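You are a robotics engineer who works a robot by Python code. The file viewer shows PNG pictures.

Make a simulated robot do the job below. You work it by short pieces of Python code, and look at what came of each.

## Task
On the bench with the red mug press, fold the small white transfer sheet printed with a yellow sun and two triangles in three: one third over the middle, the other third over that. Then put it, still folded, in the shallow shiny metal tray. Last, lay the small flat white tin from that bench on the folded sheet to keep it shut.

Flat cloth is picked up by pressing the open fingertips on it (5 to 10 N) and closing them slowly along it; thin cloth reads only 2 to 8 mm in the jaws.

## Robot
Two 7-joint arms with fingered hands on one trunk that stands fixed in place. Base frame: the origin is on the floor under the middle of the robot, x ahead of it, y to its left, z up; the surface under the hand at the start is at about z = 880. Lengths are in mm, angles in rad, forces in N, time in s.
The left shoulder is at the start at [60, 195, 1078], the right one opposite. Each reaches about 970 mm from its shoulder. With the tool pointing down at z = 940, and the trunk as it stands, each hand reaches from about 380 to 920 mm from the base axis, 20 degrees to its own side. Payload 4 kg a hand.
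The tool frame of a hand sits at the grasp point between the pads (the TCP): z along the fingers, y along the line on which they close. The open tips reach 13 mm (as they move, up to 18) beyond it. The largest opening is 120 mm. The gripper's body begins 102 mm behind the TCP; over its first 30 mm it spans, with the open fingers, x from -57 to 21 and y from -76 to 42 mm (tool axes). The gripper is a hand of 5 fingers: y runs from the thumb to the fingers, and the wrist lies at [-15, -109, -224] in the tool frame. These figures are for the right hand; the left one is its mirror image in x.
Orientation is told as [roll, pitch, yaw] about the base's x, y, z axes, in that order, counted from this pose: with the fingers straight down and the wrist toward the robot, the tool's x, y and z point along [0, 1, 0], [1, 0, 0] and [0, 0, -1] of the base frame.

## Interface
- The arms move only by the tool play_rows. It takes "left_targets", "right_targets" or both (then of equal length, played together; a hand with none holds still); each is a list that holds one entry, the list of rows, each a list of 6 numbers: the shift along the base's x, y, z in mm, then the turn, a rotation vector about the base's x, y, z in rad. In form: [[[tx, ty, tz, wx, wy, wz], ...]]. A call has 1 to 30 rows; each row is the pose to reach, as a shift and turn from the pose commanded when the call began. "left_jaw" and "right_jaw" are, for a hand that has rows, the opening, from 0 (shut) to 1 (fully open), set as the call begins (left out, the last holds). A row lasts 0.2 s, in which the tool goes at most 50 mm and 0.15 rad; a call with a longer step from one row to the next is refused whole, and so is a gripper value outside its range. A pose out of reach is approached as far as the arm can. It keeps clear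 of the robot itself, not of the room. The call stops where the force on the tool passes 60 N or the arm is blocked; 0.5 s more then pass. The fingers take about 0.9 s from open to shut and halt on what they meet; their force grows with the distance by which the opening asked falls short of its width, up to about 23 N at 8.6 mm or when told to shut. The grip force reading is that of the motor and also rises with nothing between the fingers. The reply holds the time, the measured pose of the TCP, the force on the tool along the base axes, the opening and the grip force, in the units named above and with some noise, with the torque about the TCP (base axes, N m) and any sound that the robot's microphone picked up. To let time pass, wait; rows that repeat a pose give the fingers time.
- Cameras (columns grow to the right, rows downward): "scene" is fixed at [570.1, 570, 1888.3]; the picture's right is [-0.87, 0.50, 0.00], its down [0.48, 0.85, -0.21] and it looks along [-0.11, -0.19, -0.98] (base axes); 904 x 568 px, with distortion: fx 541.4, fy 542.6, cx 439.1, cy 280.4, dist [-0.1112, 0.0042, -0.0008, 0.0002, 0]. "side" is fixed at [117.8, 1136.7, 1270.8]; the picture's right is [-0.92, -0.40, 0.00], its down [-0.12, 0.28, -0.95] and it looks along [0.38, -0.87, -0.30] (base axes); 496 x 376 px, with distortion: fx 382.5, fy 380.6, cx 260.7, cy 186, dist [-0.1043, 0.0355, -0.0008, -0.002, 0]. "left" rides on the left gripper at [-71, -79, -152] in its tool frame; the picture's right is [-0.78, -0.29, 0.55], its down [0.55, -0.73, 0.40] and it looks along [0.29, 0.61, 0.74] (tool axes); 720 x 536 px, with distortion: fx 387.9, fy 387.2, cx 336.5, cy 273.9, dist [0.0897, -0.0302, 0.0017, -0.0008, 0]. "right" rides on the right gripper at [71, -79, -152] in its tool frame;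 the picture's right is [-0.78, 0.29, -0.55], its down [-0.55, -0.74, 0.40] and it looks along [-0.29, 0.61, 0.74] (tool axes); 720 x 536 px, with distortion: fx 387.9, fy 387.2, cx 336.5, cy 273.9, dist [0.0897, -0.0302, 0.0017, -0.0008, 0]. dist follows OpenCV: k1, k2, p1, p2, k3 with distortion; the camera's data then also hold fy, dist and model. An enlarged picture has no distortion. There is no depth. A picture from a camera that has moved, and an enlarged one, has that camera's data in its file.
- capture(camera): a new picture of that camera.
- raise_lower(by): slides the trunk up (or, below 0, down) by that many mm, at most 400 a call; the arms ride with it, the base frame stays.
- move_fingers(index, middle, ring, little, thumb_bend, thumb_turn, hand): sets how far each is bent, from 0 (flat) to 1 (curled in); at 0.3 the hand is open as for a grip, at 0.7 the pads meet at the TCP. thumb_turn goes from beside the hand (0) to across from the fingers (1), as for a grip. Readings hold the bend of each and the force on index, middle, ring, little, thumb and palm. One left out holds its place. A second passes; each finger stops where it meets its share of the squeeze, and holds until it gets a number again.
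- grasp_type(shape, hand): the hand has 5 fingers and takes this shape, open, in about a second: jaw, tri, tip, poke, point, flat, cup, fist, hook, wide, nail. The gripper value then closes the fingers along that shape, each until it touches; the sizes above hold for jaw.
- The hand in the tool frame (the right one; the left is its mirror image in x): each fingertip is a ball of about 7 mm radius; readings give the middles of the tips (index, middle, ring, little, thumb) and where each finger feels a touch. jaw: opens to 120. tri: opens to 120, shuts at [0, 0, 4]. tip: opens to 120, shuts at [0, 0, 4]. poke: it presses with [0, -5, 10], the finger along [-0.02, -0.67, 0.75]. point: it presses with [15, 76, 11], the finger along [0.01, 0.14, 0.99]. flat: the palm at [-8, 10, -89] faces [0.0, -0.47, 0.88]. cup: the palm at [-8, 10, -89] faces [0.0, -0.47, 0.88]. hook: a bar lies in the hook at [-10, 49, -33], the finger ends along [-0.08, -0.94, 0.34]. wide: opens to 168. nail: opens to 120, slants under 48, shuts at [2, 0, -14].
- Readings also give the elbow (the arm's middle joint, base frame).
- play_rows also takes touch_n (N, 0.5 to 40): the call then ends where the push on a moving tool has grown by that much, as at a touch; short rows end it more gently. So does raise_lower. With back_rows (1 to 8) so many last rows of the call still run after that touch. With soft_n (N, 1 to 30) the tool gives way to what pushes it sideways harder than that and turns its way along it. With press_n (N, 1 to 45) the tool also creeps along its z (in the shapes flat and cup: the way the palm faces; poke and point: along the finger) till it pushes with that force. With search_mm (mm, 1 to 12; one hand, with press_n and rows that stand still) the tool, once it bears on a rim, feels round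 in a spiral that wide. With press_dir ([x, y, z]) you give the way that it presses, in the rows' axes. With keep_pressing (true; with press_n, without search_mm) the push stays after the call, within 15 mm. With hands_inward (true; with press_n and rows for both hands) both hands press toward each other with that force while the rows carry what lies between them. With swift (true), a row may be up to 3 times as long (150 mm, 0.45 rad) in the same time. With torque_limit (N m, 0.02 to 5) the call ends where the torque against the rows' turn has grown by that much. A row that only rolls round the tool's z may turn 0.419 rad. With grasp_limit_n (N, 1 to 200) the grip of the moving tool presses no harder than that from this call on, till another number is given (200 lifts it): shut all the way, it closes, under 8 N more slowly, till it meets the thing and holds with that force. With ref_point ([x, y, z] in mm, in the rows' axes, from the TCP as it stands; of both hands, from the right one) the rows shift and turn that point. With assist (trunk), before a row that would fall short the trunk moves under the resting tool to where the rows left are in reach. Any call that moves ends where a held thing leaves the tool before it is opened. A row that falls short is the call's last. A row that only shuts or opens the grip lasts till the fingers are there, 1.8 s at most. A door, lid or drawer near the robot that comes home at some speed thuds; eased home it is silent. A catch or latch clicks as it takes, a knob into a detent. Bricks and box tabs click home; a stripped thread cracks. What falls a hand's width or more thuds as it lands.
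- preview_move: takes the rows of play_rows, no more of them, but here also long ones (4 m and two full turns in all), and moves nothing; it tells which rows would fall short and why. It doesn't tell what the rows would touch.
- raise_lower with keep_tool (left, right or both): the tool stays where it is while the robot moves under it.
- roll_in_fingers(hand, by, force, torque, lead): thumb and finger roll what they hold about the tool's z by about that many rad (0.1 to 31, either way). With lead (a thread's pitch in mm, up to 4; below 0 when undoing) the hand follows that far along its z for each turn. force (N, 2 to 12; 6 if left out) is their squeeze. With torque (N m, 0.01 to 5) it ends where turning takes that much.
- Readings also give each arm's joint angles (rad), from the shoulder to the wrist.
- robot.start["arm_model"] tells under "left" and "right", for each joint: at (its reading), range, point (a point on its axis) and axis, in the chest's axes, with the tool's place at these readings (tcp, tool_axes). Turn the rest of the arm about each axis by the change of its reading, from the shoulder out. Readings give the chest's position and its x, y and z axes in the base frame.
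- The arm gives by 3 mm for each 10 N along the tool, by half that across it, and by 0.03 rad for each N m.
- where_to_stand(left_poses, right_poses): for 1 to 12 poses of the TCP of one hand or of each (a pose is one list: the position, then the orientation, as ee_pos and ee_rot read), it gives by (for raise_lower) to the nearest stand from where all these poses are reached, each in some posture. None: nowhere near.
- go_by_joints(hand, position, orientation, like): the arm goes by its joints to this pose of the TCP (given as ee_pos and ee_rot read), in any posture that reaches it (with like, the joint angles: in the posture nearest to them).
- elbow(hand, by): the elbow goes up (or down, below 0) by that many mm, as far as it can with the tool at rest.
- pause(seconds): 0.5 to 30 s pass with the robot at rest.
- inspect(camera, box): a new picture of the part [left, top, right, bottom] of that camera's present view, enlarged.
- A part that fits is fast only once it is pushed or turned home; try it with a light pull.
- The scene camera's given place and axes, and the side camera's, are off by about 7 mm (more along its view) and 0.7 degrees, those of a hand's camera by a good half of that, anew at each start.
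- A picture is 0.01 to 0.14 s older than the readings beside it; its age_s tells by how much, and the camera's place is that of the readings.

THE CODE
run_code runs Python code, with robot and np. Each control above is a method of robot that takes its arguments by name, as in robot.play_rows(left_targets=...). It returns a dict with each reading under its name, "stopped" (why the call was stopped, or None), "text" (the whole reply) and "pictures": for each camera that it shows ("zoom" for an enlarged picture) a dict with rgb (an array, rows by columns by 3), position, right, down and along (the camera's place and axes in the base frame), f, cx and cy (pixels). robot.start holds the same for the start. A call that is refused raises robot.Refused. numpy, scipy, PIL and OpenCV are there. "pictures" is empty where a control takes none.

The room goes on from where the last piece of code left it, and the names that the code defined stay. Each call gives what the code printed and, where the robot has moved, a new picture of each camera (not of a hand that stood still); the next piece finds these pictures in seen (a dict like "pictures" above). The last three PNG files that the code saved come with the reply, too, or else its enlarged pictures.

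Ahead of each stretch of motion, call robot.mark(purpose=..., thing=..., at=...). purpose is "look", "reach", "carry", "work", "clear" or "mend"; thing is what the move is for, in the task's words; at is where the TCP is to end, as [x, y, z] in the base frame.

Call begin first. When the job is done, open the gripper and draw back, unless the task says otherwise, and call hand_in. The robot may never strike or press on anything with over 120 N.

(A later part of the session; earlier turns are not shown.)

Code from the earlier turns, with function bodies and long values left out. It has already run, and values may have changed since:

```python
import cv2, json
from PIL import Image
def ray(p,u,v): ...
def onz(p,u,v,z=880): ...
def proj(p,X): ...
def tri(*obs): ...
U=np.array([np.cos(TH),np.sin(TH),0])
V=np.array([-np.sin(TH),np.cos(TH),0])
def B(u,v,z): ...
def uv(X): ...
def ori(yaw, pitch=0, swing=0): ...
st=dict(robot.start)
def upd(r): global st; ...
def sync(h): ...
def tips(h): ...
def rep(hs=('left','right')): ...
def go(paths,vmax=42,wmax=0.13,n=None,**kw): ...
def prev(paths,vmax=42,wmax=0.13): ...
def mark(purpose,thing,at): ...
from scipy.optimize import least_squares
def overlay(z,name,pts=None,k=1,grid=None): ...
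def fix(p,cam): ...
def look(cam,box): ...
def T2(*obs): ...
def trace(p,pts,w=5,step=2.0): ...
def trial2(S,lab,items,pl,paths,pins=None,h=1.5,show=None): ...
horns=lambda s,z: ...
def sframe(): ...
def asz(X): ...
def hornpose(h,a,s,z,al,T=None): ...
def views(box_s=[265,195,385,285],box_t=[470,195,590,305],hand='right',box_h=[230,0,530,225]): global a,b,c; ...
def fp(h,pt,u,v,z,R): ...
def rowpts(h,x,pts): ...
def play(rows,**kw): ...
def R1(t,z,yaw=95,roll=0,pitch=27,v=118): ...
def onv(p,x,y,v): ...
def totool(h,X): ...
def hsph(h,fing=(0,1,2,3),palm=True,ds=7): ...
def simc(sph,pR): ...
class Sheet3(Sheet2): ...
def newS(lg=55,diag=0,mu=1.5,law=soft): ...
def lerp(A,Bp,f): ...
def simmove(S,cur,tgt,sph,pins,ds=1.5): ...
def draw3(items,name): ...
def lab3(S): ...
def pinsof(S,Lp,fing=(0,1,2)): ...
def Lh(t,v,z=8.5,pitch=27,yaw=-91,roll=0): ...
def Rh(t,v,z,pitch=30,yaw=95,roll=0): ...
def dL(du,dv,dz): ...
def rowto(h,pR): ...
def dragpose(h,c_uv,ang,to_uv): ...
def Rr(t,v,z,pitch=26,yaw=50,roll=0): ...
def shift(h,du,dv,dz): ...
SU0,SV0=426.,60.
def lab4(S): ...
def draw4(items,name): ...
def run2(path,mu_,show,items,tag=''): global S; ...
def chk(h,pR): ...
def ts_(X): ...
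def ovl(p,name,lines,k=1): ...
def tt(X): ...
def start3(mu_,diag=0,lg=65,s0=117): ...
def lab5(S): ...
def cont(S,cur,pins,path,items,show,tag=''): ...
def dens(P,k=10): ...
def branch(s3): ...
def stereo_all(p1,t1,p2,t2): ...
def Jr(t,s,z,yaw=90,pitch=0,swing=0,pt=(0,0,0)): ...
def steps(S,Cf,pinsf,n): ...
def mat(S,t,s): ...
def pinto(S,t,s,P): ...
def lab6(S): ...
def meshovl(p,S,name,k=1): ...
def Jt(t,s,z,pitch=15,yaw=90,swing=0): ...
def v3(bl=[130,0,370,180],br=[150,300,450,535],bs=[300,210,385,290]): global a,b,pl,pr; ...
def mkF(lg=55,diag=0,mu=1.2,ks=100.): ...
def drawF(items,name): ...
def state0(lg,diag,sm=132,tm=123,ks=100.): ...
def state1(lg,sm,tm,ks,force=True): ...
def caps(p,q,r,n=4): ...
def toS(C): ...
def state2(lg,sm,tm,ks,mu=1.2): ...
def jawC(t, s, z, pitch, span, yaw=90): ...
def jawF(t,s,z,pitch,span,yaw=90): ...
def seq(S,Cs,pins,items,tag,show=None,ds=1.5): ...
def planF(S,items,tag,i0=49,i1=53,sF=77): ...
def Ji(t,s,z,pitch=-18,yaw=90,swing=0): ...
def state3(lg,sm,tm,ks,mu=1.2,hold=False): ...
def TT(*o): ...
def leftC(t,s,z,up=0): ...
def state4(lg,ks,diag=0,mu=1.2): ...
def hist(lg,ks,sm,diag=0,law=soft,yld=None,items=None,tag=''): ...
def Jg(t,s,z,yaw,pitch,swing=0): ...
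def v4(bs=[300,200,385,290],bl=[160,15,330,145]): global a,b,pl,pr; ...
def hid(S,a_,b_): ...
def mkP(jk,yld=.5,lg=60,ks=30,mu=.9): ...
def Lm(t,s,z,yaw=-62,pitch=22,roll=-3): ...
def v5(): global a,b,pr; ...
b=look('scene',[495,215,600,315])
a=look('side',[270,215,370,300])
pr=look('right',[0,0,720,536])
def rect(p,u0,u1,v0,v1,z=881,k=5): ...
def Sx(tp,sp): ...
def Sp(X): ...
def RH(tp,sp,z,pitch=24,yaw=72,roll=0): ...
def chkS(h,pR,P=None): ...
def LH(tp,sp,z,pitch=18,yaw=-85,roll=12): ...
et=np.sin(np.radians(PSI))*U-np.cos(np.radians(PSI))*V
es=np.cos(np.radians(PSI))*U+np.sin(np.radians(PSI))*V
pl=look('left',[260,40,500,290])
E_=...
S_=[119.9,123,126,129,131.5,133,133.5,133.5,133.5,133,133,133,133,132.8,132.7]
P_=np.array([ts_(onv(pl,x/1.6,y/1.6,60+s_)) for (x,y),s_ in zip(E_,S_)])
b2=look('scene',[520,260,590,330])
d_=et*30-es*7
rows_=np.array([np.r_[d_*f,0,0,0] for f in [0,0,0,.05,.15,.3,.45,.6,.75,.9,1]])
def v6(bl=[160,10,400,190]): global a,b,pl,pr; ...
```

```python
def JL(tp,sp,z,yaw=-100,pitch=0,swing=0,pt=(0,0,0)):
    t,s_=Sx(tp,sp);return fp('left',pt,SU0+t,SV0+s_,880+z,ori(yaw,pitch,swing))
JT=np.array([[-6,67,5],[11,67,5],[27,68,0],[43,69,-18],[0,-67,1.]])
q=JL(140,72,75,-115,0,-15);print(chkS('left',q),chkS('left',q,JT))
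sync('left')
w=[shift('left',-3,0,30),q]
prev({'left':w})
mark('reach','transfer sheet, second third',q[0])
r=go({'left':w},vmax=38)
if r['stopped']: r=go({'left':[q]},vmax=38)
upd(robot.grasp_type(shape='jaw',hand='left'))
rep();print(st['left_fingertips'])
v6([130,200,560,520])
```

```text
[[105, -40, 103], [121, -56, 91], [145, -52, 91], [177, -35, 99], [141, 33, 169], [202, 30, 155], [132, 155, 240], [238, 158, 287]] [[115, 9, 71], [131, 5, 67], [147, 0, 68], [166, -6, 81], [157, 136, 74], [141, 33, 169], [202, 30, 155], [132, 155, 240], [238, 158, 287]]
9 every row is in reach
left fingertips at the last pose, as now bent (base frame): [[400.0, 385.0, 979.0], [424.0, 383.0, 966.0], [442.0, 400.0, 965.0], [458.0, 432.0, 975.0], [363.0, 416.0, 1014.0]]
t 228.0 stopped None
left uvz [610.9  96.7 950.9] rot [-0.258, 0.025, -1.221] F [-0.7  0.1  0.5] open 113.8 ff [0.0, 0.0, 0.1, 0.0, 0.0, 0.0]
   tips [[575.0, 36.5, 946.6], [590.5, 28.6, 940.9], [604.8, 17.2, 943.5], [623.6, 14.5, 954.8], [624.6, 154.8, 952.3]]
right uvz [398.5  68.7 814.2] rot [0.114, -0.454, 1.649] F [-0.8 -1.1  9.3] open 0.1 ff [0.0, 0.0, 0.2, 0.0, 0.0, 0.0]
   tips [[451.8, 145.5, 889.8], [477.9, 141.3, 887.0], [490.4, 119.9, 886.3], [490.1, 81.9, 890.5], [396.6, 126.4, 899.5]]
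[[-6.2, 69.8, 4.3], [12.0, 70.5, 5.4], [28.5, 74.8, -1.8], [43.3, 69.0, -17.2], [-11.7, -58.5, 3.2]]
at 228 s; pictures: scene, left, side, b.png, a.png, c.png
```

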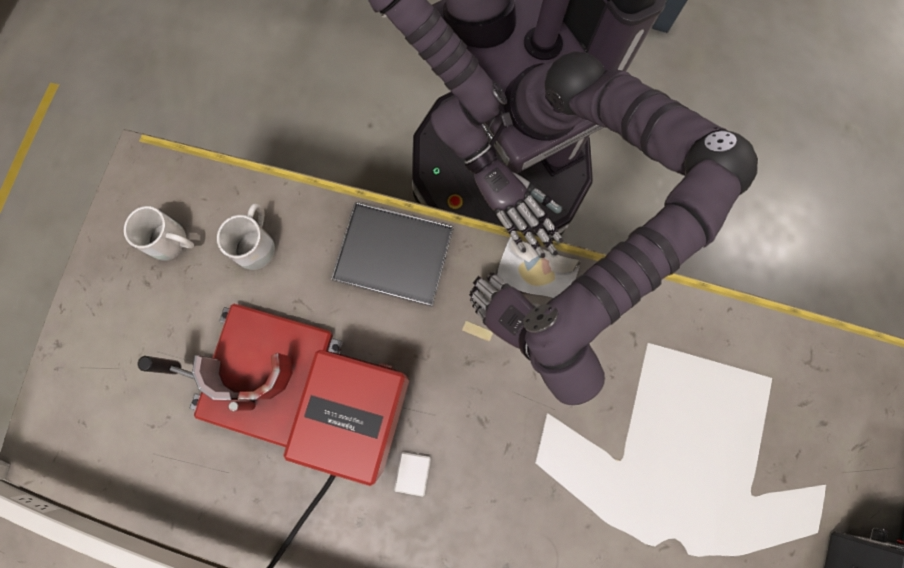

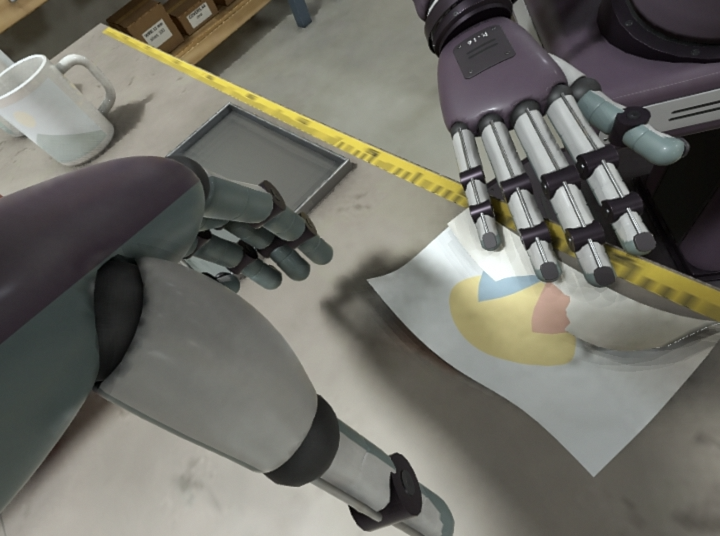

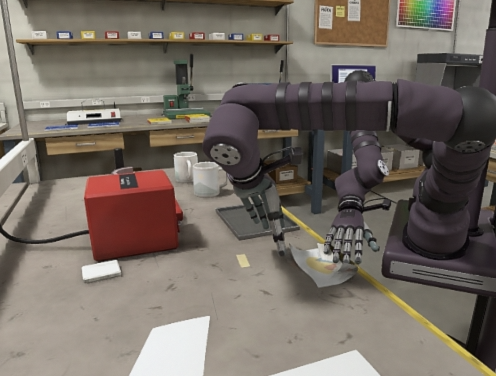

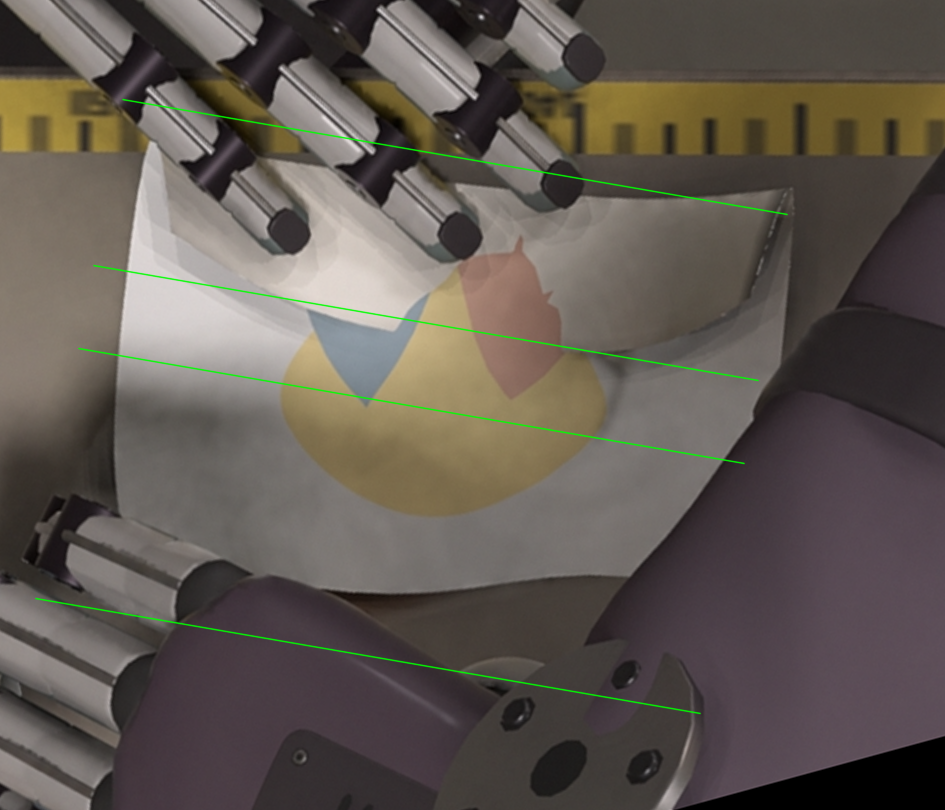

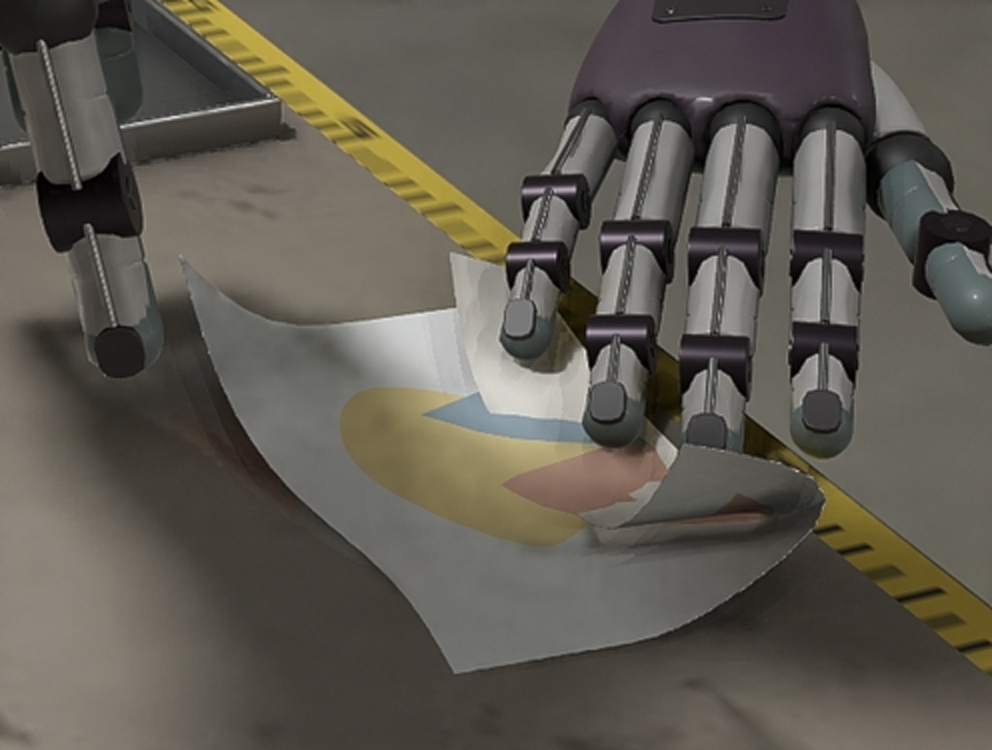

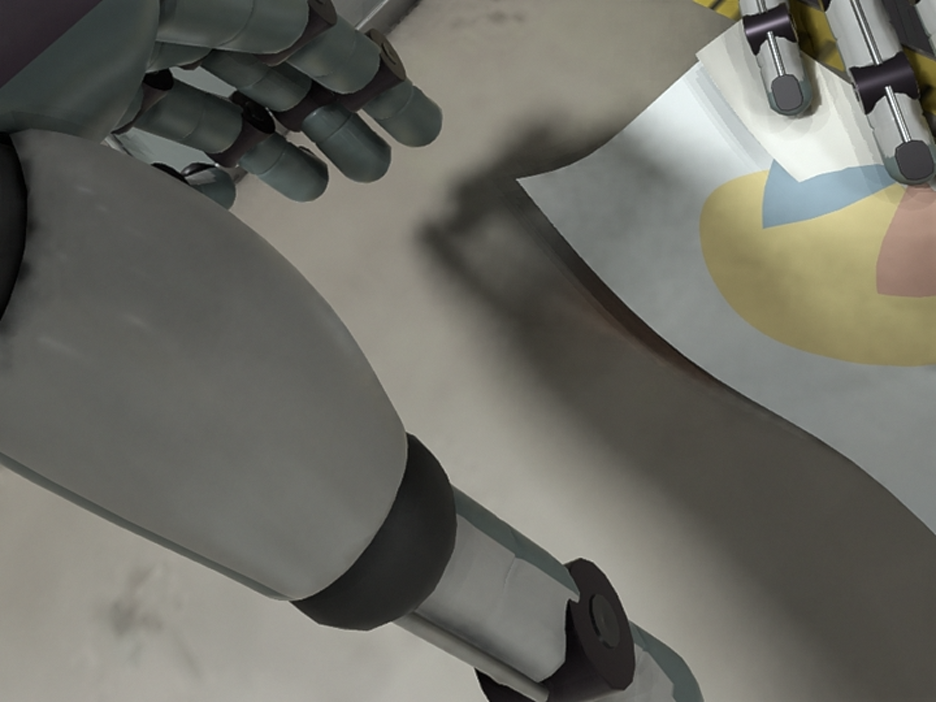

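```python
pl=look('left',[350,200,720,490]);overlay(pl,'c.png',k=1.5,pts=[])
ea=trace(a,np.array([(182,257),(192,300),(212,365),(240,425),(275,475),(320,520),(375,568),(415,610),(453,670)])/2,w=3)
print('FR',TT((a,181/2,255/2),(fix(seen['left'],'left'),367,281)))
print('FL',TT((a,455/2,673/2),(fix(seen['left'],'left'),594,476)))
pL_=fix(seen['left'],'left')
import builtins
def stereoS(p1,t1,p2,t2):
    R2=np.array([ray(p2,*q)[1] for q in t2]);o2=np.array(p2['position'])
    for q in t1:
        o,d=ray(p1,*q);n=np.cross(d,o2-o);n/=np.linalg.norm(n);e=R2@n
        ks=np.where(e[:-1]*e[1:]<0)[0];out=[]
        for k in ks:
            f=e[k]/(e[k]-e[k+1]);out.append(Sp(ts_(uv(tri((p1,*q),(p2,*(t2[k]*(1-f)+t2[k+1]*f)))[0]))).tolist())
        print(q,out)
stereoS(pL_,[(378,297),(395,318),(420,342),(450,365),(485,386),(520,407),(545,428),(570,452)],a,ea)
```

```text
FR ([137.5, -11.5, 28.2], [1.9, 1.9])
FL ([143.4, 132.7, 3.0], [1.0, 1.0])
(378, 297) []
(395, 318) [[108.9, 54.1, 33.5]]
(420, 342) [[105.6, 68.9, 19.2]]
(450, 365) [[100.6, 86.9, 10.4]]
(485, 386) [[93.8, 105.9, 6.5]]
(520, 407) [[88.0, 123.6, 5.4]]
(545, 428) [[86.9, 137.3, 6.8]]
(570, 452) [[87.0, 150.4, 8.2]]
at 230 s; pictures: c.png
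```

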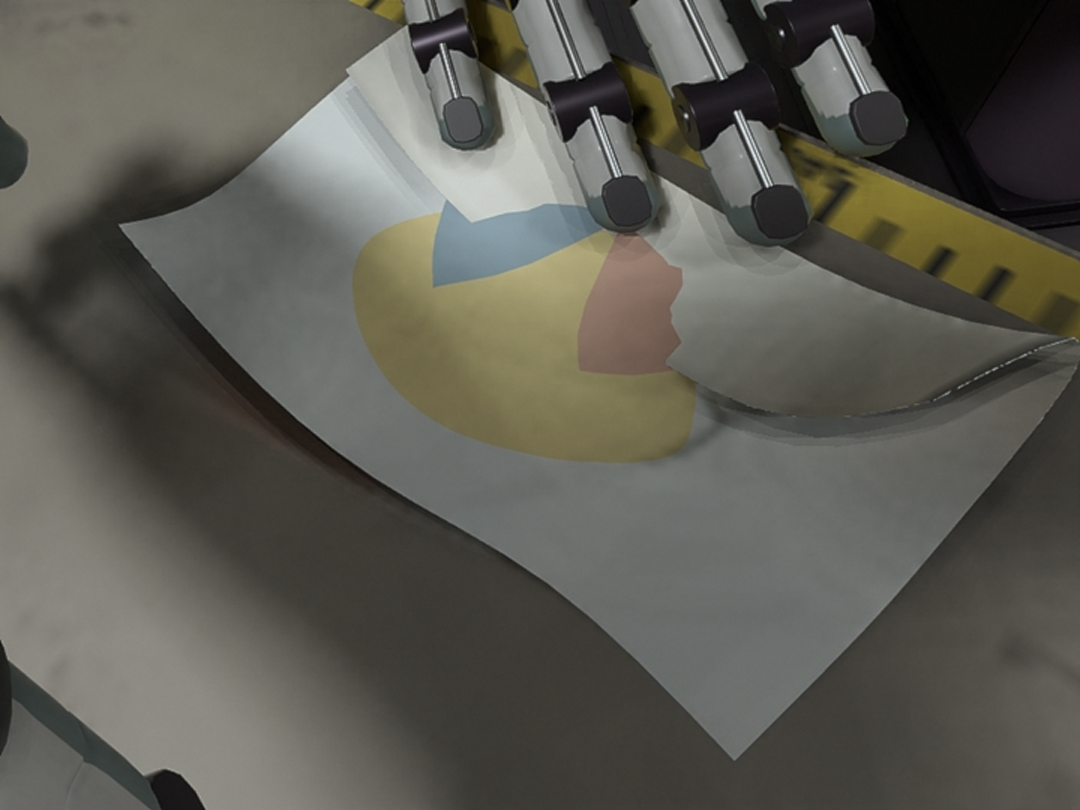

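```python
SO=np.array([39.,-7.5]);PSI=85
et=np.sin(np.radians(PSI))*U-np.cos(np.radians(PSI))*V;es=np.cos(np.radians(PSI))*U+np.sin(np.radians(PSI))*V
el=trace(a,np.array([(458,672),(560,657),(660,637),(720,608),(780,565),(820,520)])/2,w=3)
stereoS(pl,np.array([(760,736),(820,678),(880,616),(940,548),(1000,476),(1050,412)])/1.5,a,el)
print('free edge, left cam + scene')
def bq(x,y): return proj(b,B(436+y/4.5,20+x/4.5,881))[0]
fb=dens(np.array([bq(*q) for q in [(310,588),(350,592),(400,594),(450,590),(500,584),(550,578),(600,575),(630,577)]]))
stereoS(pl,np.array([(280,420),(340,468),(400,505),(460,540),(520,572),(580,613)])/1.5,b,fb)
def TS(*o):
    X,e=T2(*o);return Sp(ts_(X)).tolist(),e
print('blue',TS((pl,434/1.5,288/1.5),(b,*bq(366,405)),(a,422/2,413/2)),'red',TS((pl,580/1.5,371/1.5),(b,*bq(511,400)),(a,501/2,485/2)))
print('sun/blue',TS((pl,438/1.5,214/1.5),(b,*bq(316,333)),(a,465/2,397/2)))
print('FR',TS((a,181/2,255/2),(pl,119/1.5,224/1.5)),'FL',TS((a,455/2,673/2),(pl,735/1.5,760/1.5)))
print('f1R',TS((a,451/2,253/2),(pl,346/1.5,70/1.5)),'f1L',TS((a,681/2,446/2),(pl,932/1.5,401/1.5),(b,*bq(745,298))),'VL',TS((a,822/2,490/2),(b,*bq(792,189))))
print([Sp(ts_(x)).tolist() for x in tips('right')])
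```

```text
[506.7 490.7] [[86.8, 148.8, 3.1]]
[546.7 452. ] [[72.4, 149.4, 3.5]]
[586.7 410.7] [[57.2, 149.7, 3.8]]
[626.7 365.3] [[41.5, 149.2, 5.5]]
[666.7 317.3] [[26.9, 148.3, 11.0]]
[700.  274.7] [[15.6, 147.0, 17.7]]
free edge, left cam + scene
[186.7 280. ] []
[226.7 312. ] []
[266.7 336.7] []
[306.7 360. ] []
[346.7 381.3] []
[386.7 408.7] []
blue ([57.4, 54.4, 5.6], [1.2, 0.9, 1.4]) red ([52.9, 86.9, 4.3], [1.4, 1.4, 1.3])
sun/blue ([40.9, 41.7, 0.9], [0.8, 0.6, 1.4])
FR ([97.5, 2.2, 26.9], [1.8, 1.8]) FL ([91.8, 148.9, 3.0], [1.0, 1.0])
f1R ([30.9, 7.9, 20.2], [2.2, 2.2]) f1L ([35.2, 132.5, 35.9], [0.9, 2.0, 2.4]) VL ([7.4, 140.6, 25.8], [1.5, 1.5])
[[-21.3, 91.5, 9.8], [5.1, 89.6, 7.0], [19.4, 69.4, 6.3], [22.4, 31.5, 10.5], [-74.6, 67.7, 19.5]]
at 230 s; pictures: none, as the robot has not moved
```

```python
def P3(tp,sp,z):
    t,s_=Sx(tp,sp);return B(SU0+t,SV0+s_,880+z)
def two(h,Pi,Pt,swing,ft=None):
    # index tip at Pi, thumb tip toward Pt (sheet coords), hand leaning by swing
    ft=np.array(st[h+'_fingertips']) if ft is None else ft
    A_,B_=P3(*Pi),P3(*Pt);d=(B_-A_)/np.linalg.norm(B_-A_);e=(ft[4]-ft[0])/np.linalg.norm(ft[4]-ft[0])
    f=least_squares(lambda x:ori(x[0],x[1],swing)@e-d,[-95 if h=='left' else 85,0]).x
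    R=ori(f[0],f[1],swing);return (A_-R@ft[0],R)
def tS(h): return [Sp(ts_(x)).tolist() for x in tips(h)]
JT9=np.array([[-6,61,5],[11,61,5],[27,62,0],[43,63,-18],[-3,-58,2.]])
q=two('left',(114,14,17),(128,132,16),-20,JT9);print(chkS('left',q,JT9))
q2=two('left',(78,16,50),(110,125,14),-20,JT9);print(chkS('left',q2,JT9))
sync('left');prev({'left':[q,q2]})
mark('reach','transfer sheet, second third',q[0])
go({'left':[q]},vmax=25,left_jaw=0.87)
rep(['left']);print(st['left_fingertips'],tS('left'))
def v7(bl=[300,150,720,480]):
    global a,b,pl
    b=look('scene',[495,215,605,325]);a=look('side',[265,205,375,298]);pl=look('left',bl)
    im=rect(b,436,616,20,230,k=4.5).copy()
    for tp in (0,37.5,56.25):
        P=np.array([Sx(tp,0),Sx(tp,150)]);cv2.polylines(im,[np.round(np.c_[(P[:,1]+40),P[:,0]-10]*4.5).astype(np.int32)],False,(0,255,0),1,cv2.LINE_AA)
    Image.fromarray(im).save('b.png');overlay(a,'a.png',k=2,pts=[]);overlay(pl,'c.png',k=1.5,pts=[])
v7()
```

```text
[[114, 14, 17], [129, 12, 11], [146, 10, 10], [167, 7, 21], [128, 132, 16], [143, 38, 111], [202, 45, 92], [119, 158, 183], [226, 179, 221]]
[[78, 16, 50], [93, 10, 44], [108, 4, 44], [130, 2, 55], [109, 125, 14], [117, 60, 132], [175, 52, 110], [117, 198, 166], [229, 211, 193]]
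7 every row is in reach
left fingertips at the last pose, as now bent (base frame): [[345.0, 422.0, 933.0], [360.0, 427.0, 928.0], [376.0, 433.0, 927.0], [394.0, 445.0, 939.0], [295.0, 539.0, 892.0]]
t 233.5 stopped None
left uvz [596.7 115.  899.6] rot [-0.348, -0.028, -0.96] F [0.3 0.  0.5] open 105.3 ff [0.0, 0.1, 0.0, 0.0, 0.0, 0.0]
   tips [[579.1, 56.7, 897.8], [594.3, 54.3, 893.0], [611.3, 50.9, 891.8], [630.9, 45.7, 900.4], [606.1, 174.1, 894.2]]
[[-5.6, 60.4, 5.7], [10.6, 59.9, 5.0], [27.2, 60.3, 0.2], [43.4, 62.3, -14.7], [0.3, -60.0, 3.8]] [[113.3, 14.1, 17.8], [128.7, 13.1, 13.0], [145.9, 11.2, 11.8], [165.9, 7.7, 20.4], [130.0, 133.4, 14.2]]
at 234 s; pictures: scene, left, side, b.png, a.png, c.png
```

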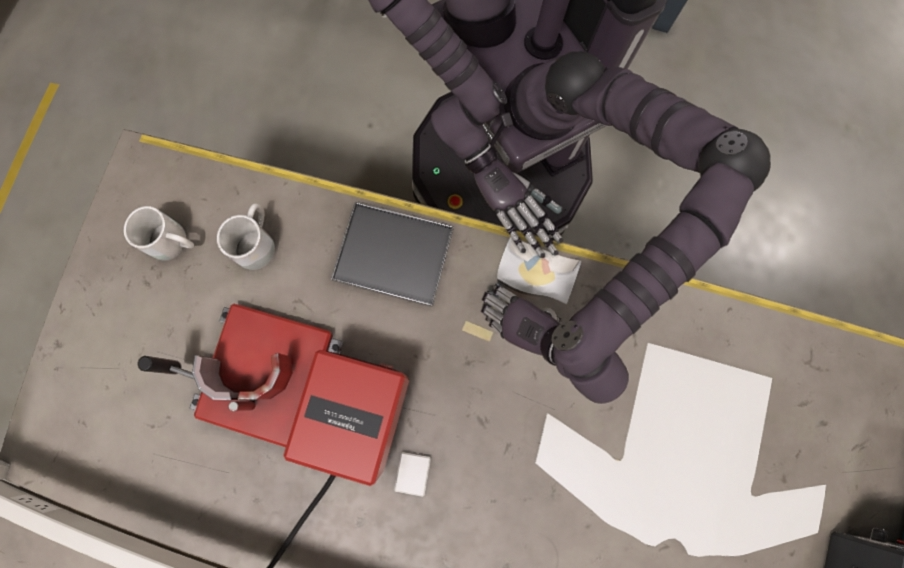

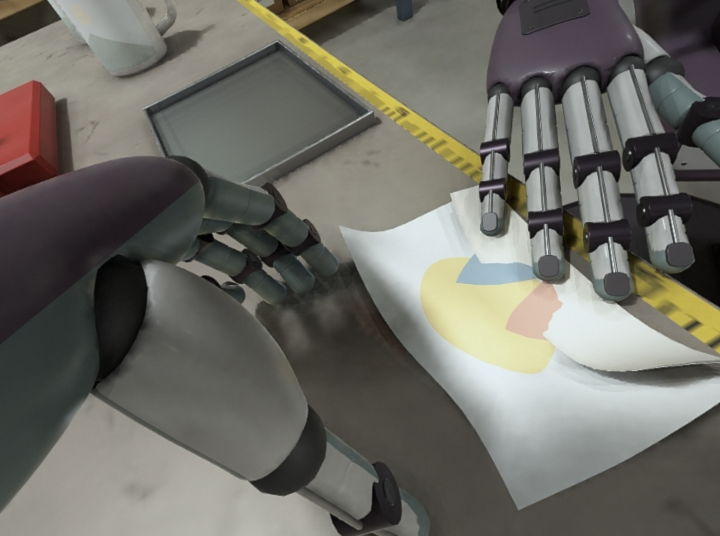

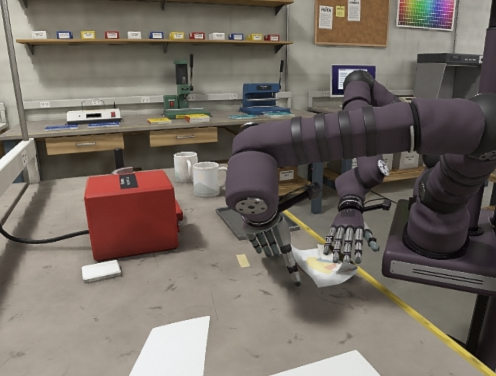

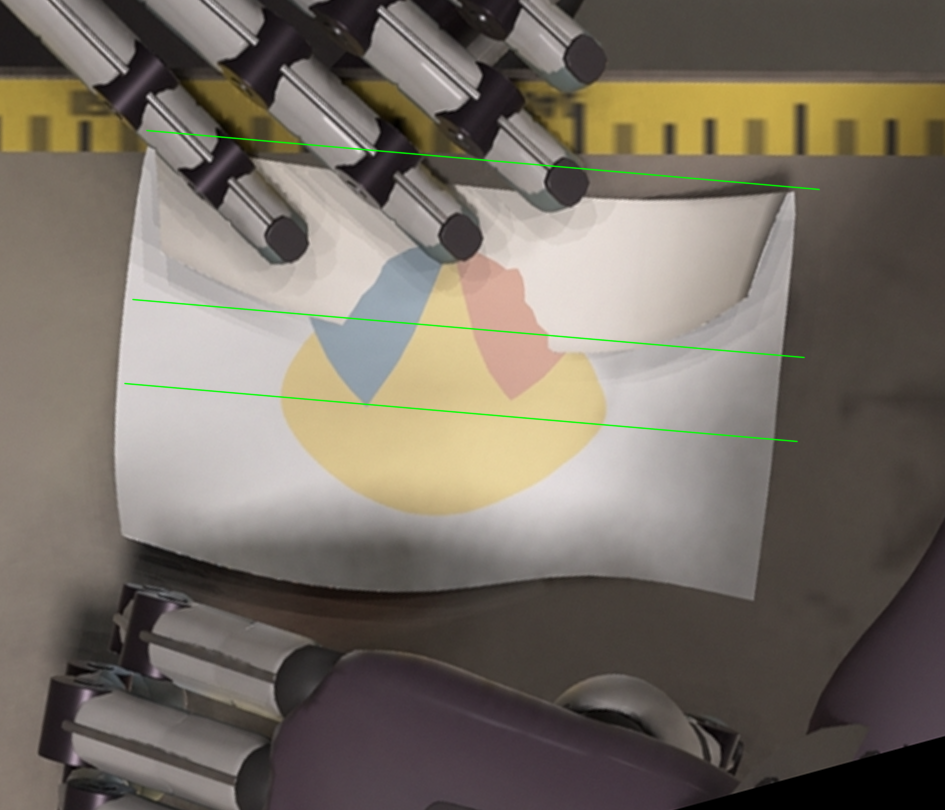

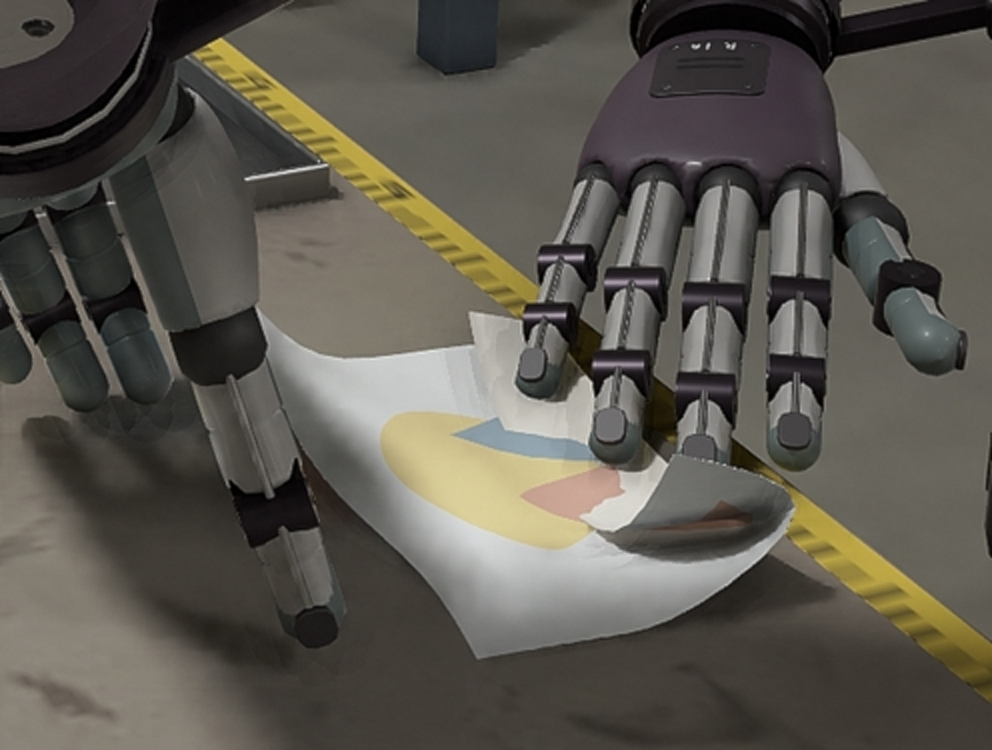

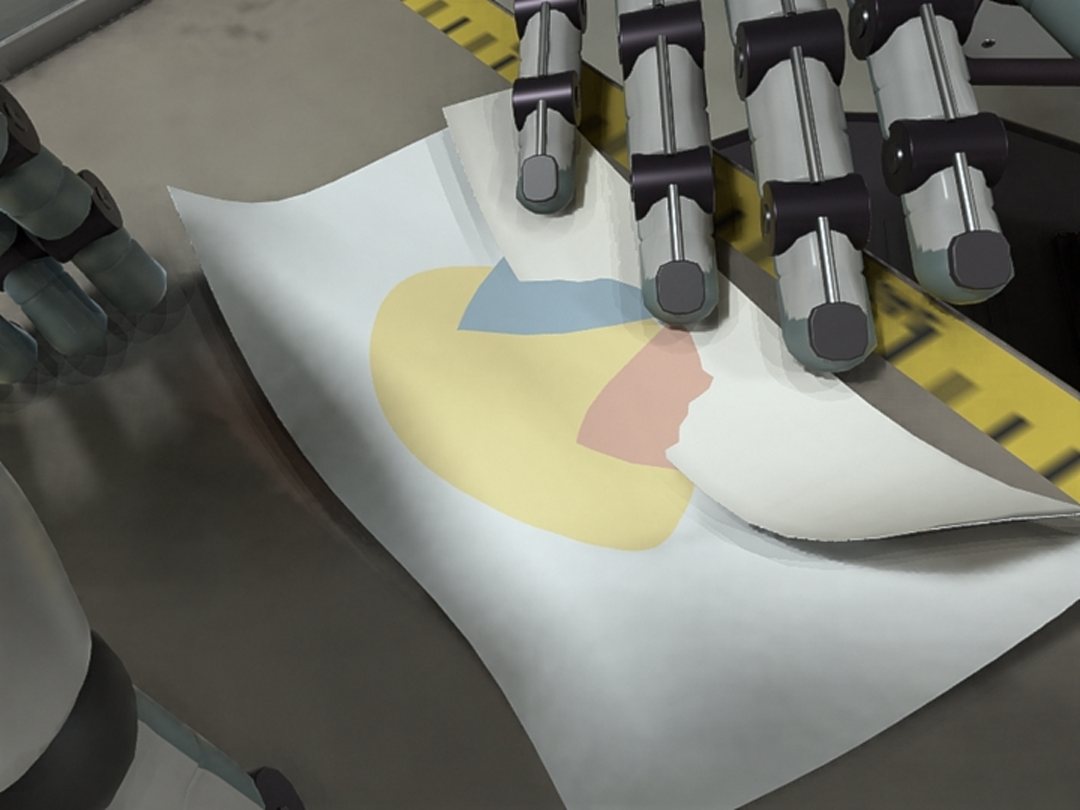

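```python
FTL=np.array(st['left_fingertips'])
w=[two('left',(103,15,15.5),(122,133,12),-20),two('left',(96,16,21),(117,132,12),-20),two('left',(89,18,35),(112,131,12),-20),two('left',(80,19,46),(109,128,12),-20)]
for q in w: print(chkS('left',q,FTL)[:5])
mark('work','transfer sheet, second third',w[-1][0])
go({'left':w},vmax=9,wmax=0.05)
rep();print(tS('left'));v7()
```

```text
[[103, 15, 15], [118, 13, 10], [135, 11, 9], [155, 7, 18], [122, 134, 12]]
[[96, 16, 21], [111, 14, 16], [128, 11, 15], [148, 7, 23], [117, 134, 11]]
[[89, 18, 35], [104, 15, 30], [121, 12, 29], [141, 8, 37], [112, 133, 11]]
[[80, 19, 46], [95, 14, 41], [111, 10, 40], [131, 7, 48], [109, 130, 11]]
t 235.7 stopped None
left uvz [568.9 116.1 913.7] rot [-0.35, -0.291, -1.074] F [-0.1  0.3 -0.4] open 105.3 ff [0.0, 0.1, 0.0, 0.1, 0.1, 0.1]
   tips [[545.3, 61.7, 927.7], [559.8, 56.5, 922.9], [576.1, 50.9, 921.9], [595.8, 45.6, 930.5], [584.0, 170.5, 893.0]]
right uvz [399.4  69.4 814.5] rot [0.111, -0.462, 1.649] F [ 0.8  0.3 12.6] open 0.1 ff [0.2, 0.1, 0.2, 0.0, 0.1, 0.0]
   tips [[452.3, 145.7, 890.8], [477.4, 142.2, 887.9], [489.6, 120.5, 886.9], [490.1, 83.7, 886.7], [397.0, 126.7, 900.1]]
[[79.2, 16.2, 47.7], [94.1, 12.2, 42.9], [110.8, 8.1, 41.9], [130.9, 4.5, 50.5], [108.3, 127.9, 13.0]]
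at 236 s; pictures: scene, left, side, b.png, a.png, c.png
```

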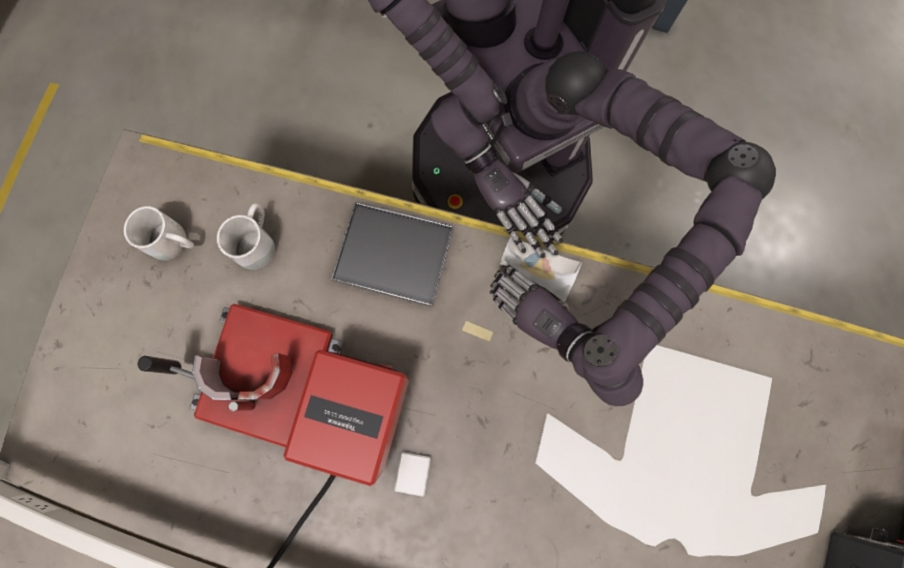

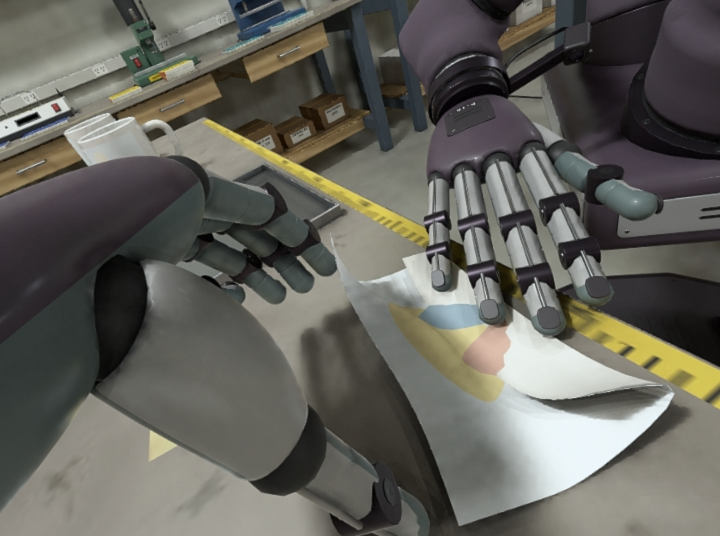

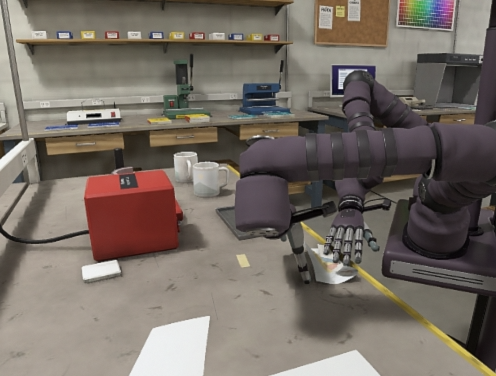

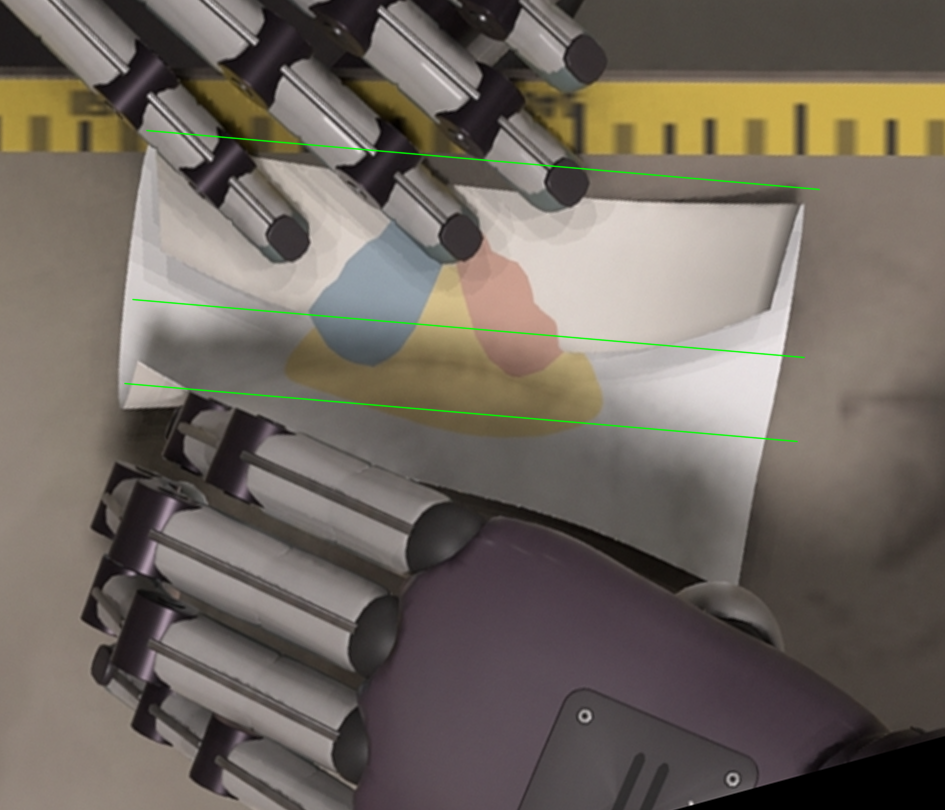

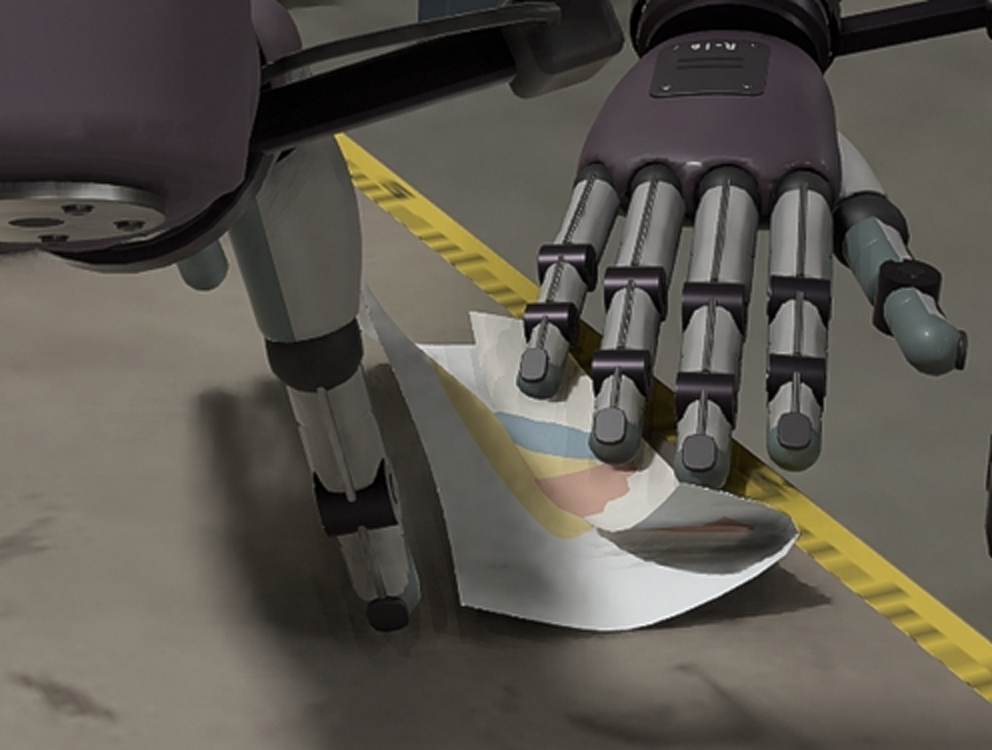

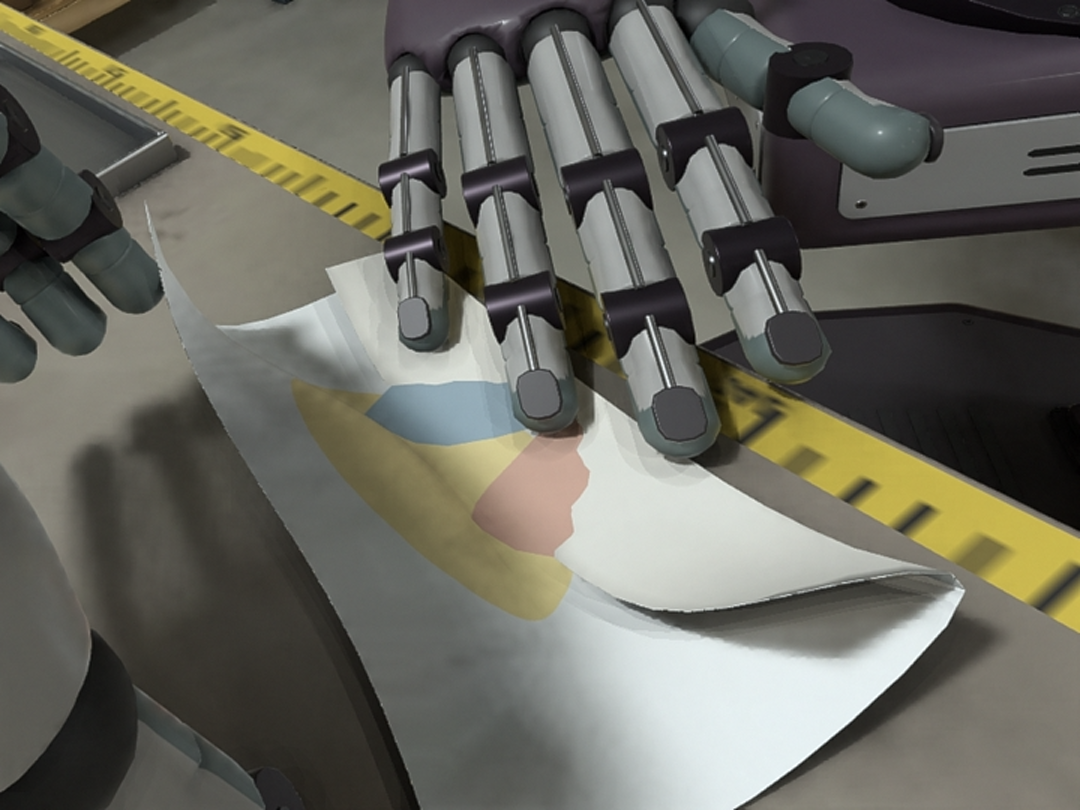

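```python
pL_=fix(seen['left'],'left')
print('FL',TS((a,462/2,604/2),(pL_,459,526)),'FR',TS((b,*bq(137,362)),(pl,146/1.5,200/1.5)))
ea=dens(np.array([(372,330),(395,375),(420,425),(438,475),(452,540),(462,604)])/2)
stereoS(pL_,[(345,290),(360,318),(385,355),(410,400),(430,445),(445,485)],a,ea)
z_=look('left',[290,215,400,330]);overlay(z_,'c.png',k=1.3)
```

```text
FL ([94.8, 144.3, 15.7], [1.0, 1.0]) FR ([68.0, 1.0, 58.4], [0.1, 0.1])
(345, 290) []
(360, 318) [[84.0, 64.3, 45.3]]
(385, 355) [[84.2, 85.4, 38.7]]
(410, 400) [[86.5, 107.0, 34.1]]
(430, 445) [[89.8, 123.6, 29.6]]
(445, 485) [[93.1, 136.1, 27.2]]
at 236 s; pictures: c.png
```

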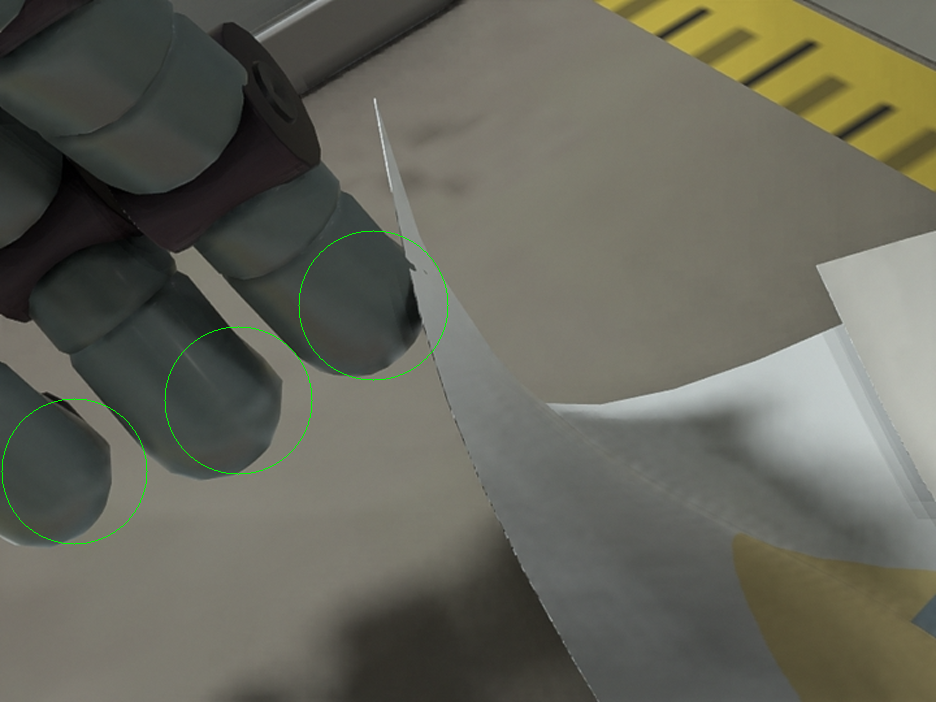

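```python
w=[two('left',(78,17,47),(96,129,11),-22),two('left',(76,17,48),(89,130,17),-22),two('left',(72,16,49),(82,131,30),-21),two('left',(65,15,50),(71,132,41),-19),two('left',(57,14,50),(61,133,46),-16)]
for q in w: print(chkS('left',q,FTL)[:5])
mark('work','transfer sheet, second third',w[-1][0])
go({'left':w},vmax=9,wmax=0.05)
rep();print(tS('left'));v7([280,150,700,536])
```

```text
[[78, 17, 47], [93, 14, 41], [110, 11, 40], [130, 9, 48], [96, 130, 10]]
[[76, 17, 48], [91, 15, 42], [108, 13, 41], [128, 12, 49], [89, 132, 16]]
[[72, 16, 49], [87, 15, 43], [104, 13, 42], [125, 12, 50], [82, 134, 29]]
[[65, 15, 50], [80, 15, 45], [97, 14, 44], [118, 13, 53], [71, 135, 40]]
[[57, 14, 50], [72, 14, 46], [90, 14, 46], [109, 13, 56], [61, 134, 46]]
t 238.5 stopped None
left uvz [532.9 119.9 933.2] rot [-0.283, -0.042, -0.854] F [-0.8 -0.6 -0.3] open 105.3 ff [0.0, 0.0, 0.0, 0.0, 0.0, 0.0]
   tips [[521.8, 60.0, 931.8], [537.5, 59.3, 928.0], [554.7, 57.7, 928.0], [574.3, 54.8, 937.8], [536.2, 179.6, 927.0]]
right uvz [399.5  69.4 814.5] rot [0.111, -0.46, 1.649] F [-0.1 -0.2 12.4] open 0.1 ff [0.1, 0.0, 0.2, 0.0, 0.1, 0.1]
   tips [[452.4, 145.9, 890.6], [477.5, 142.4, 887.7], [489.8, 120.7, 886.7], [490.3, 83.9, 886.6], [397.1, 126.9, 900.0]]
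[[55.9, 12.4, 51.8], [71.6, 13.1, 48.0], [88.9, 13.0, 48.0], [108.7, 11.8, 57.8], [59.9, 132.8, 47.0]]
at 238 s; pictures: scene, left, side, b.png, a.png, c.png
```

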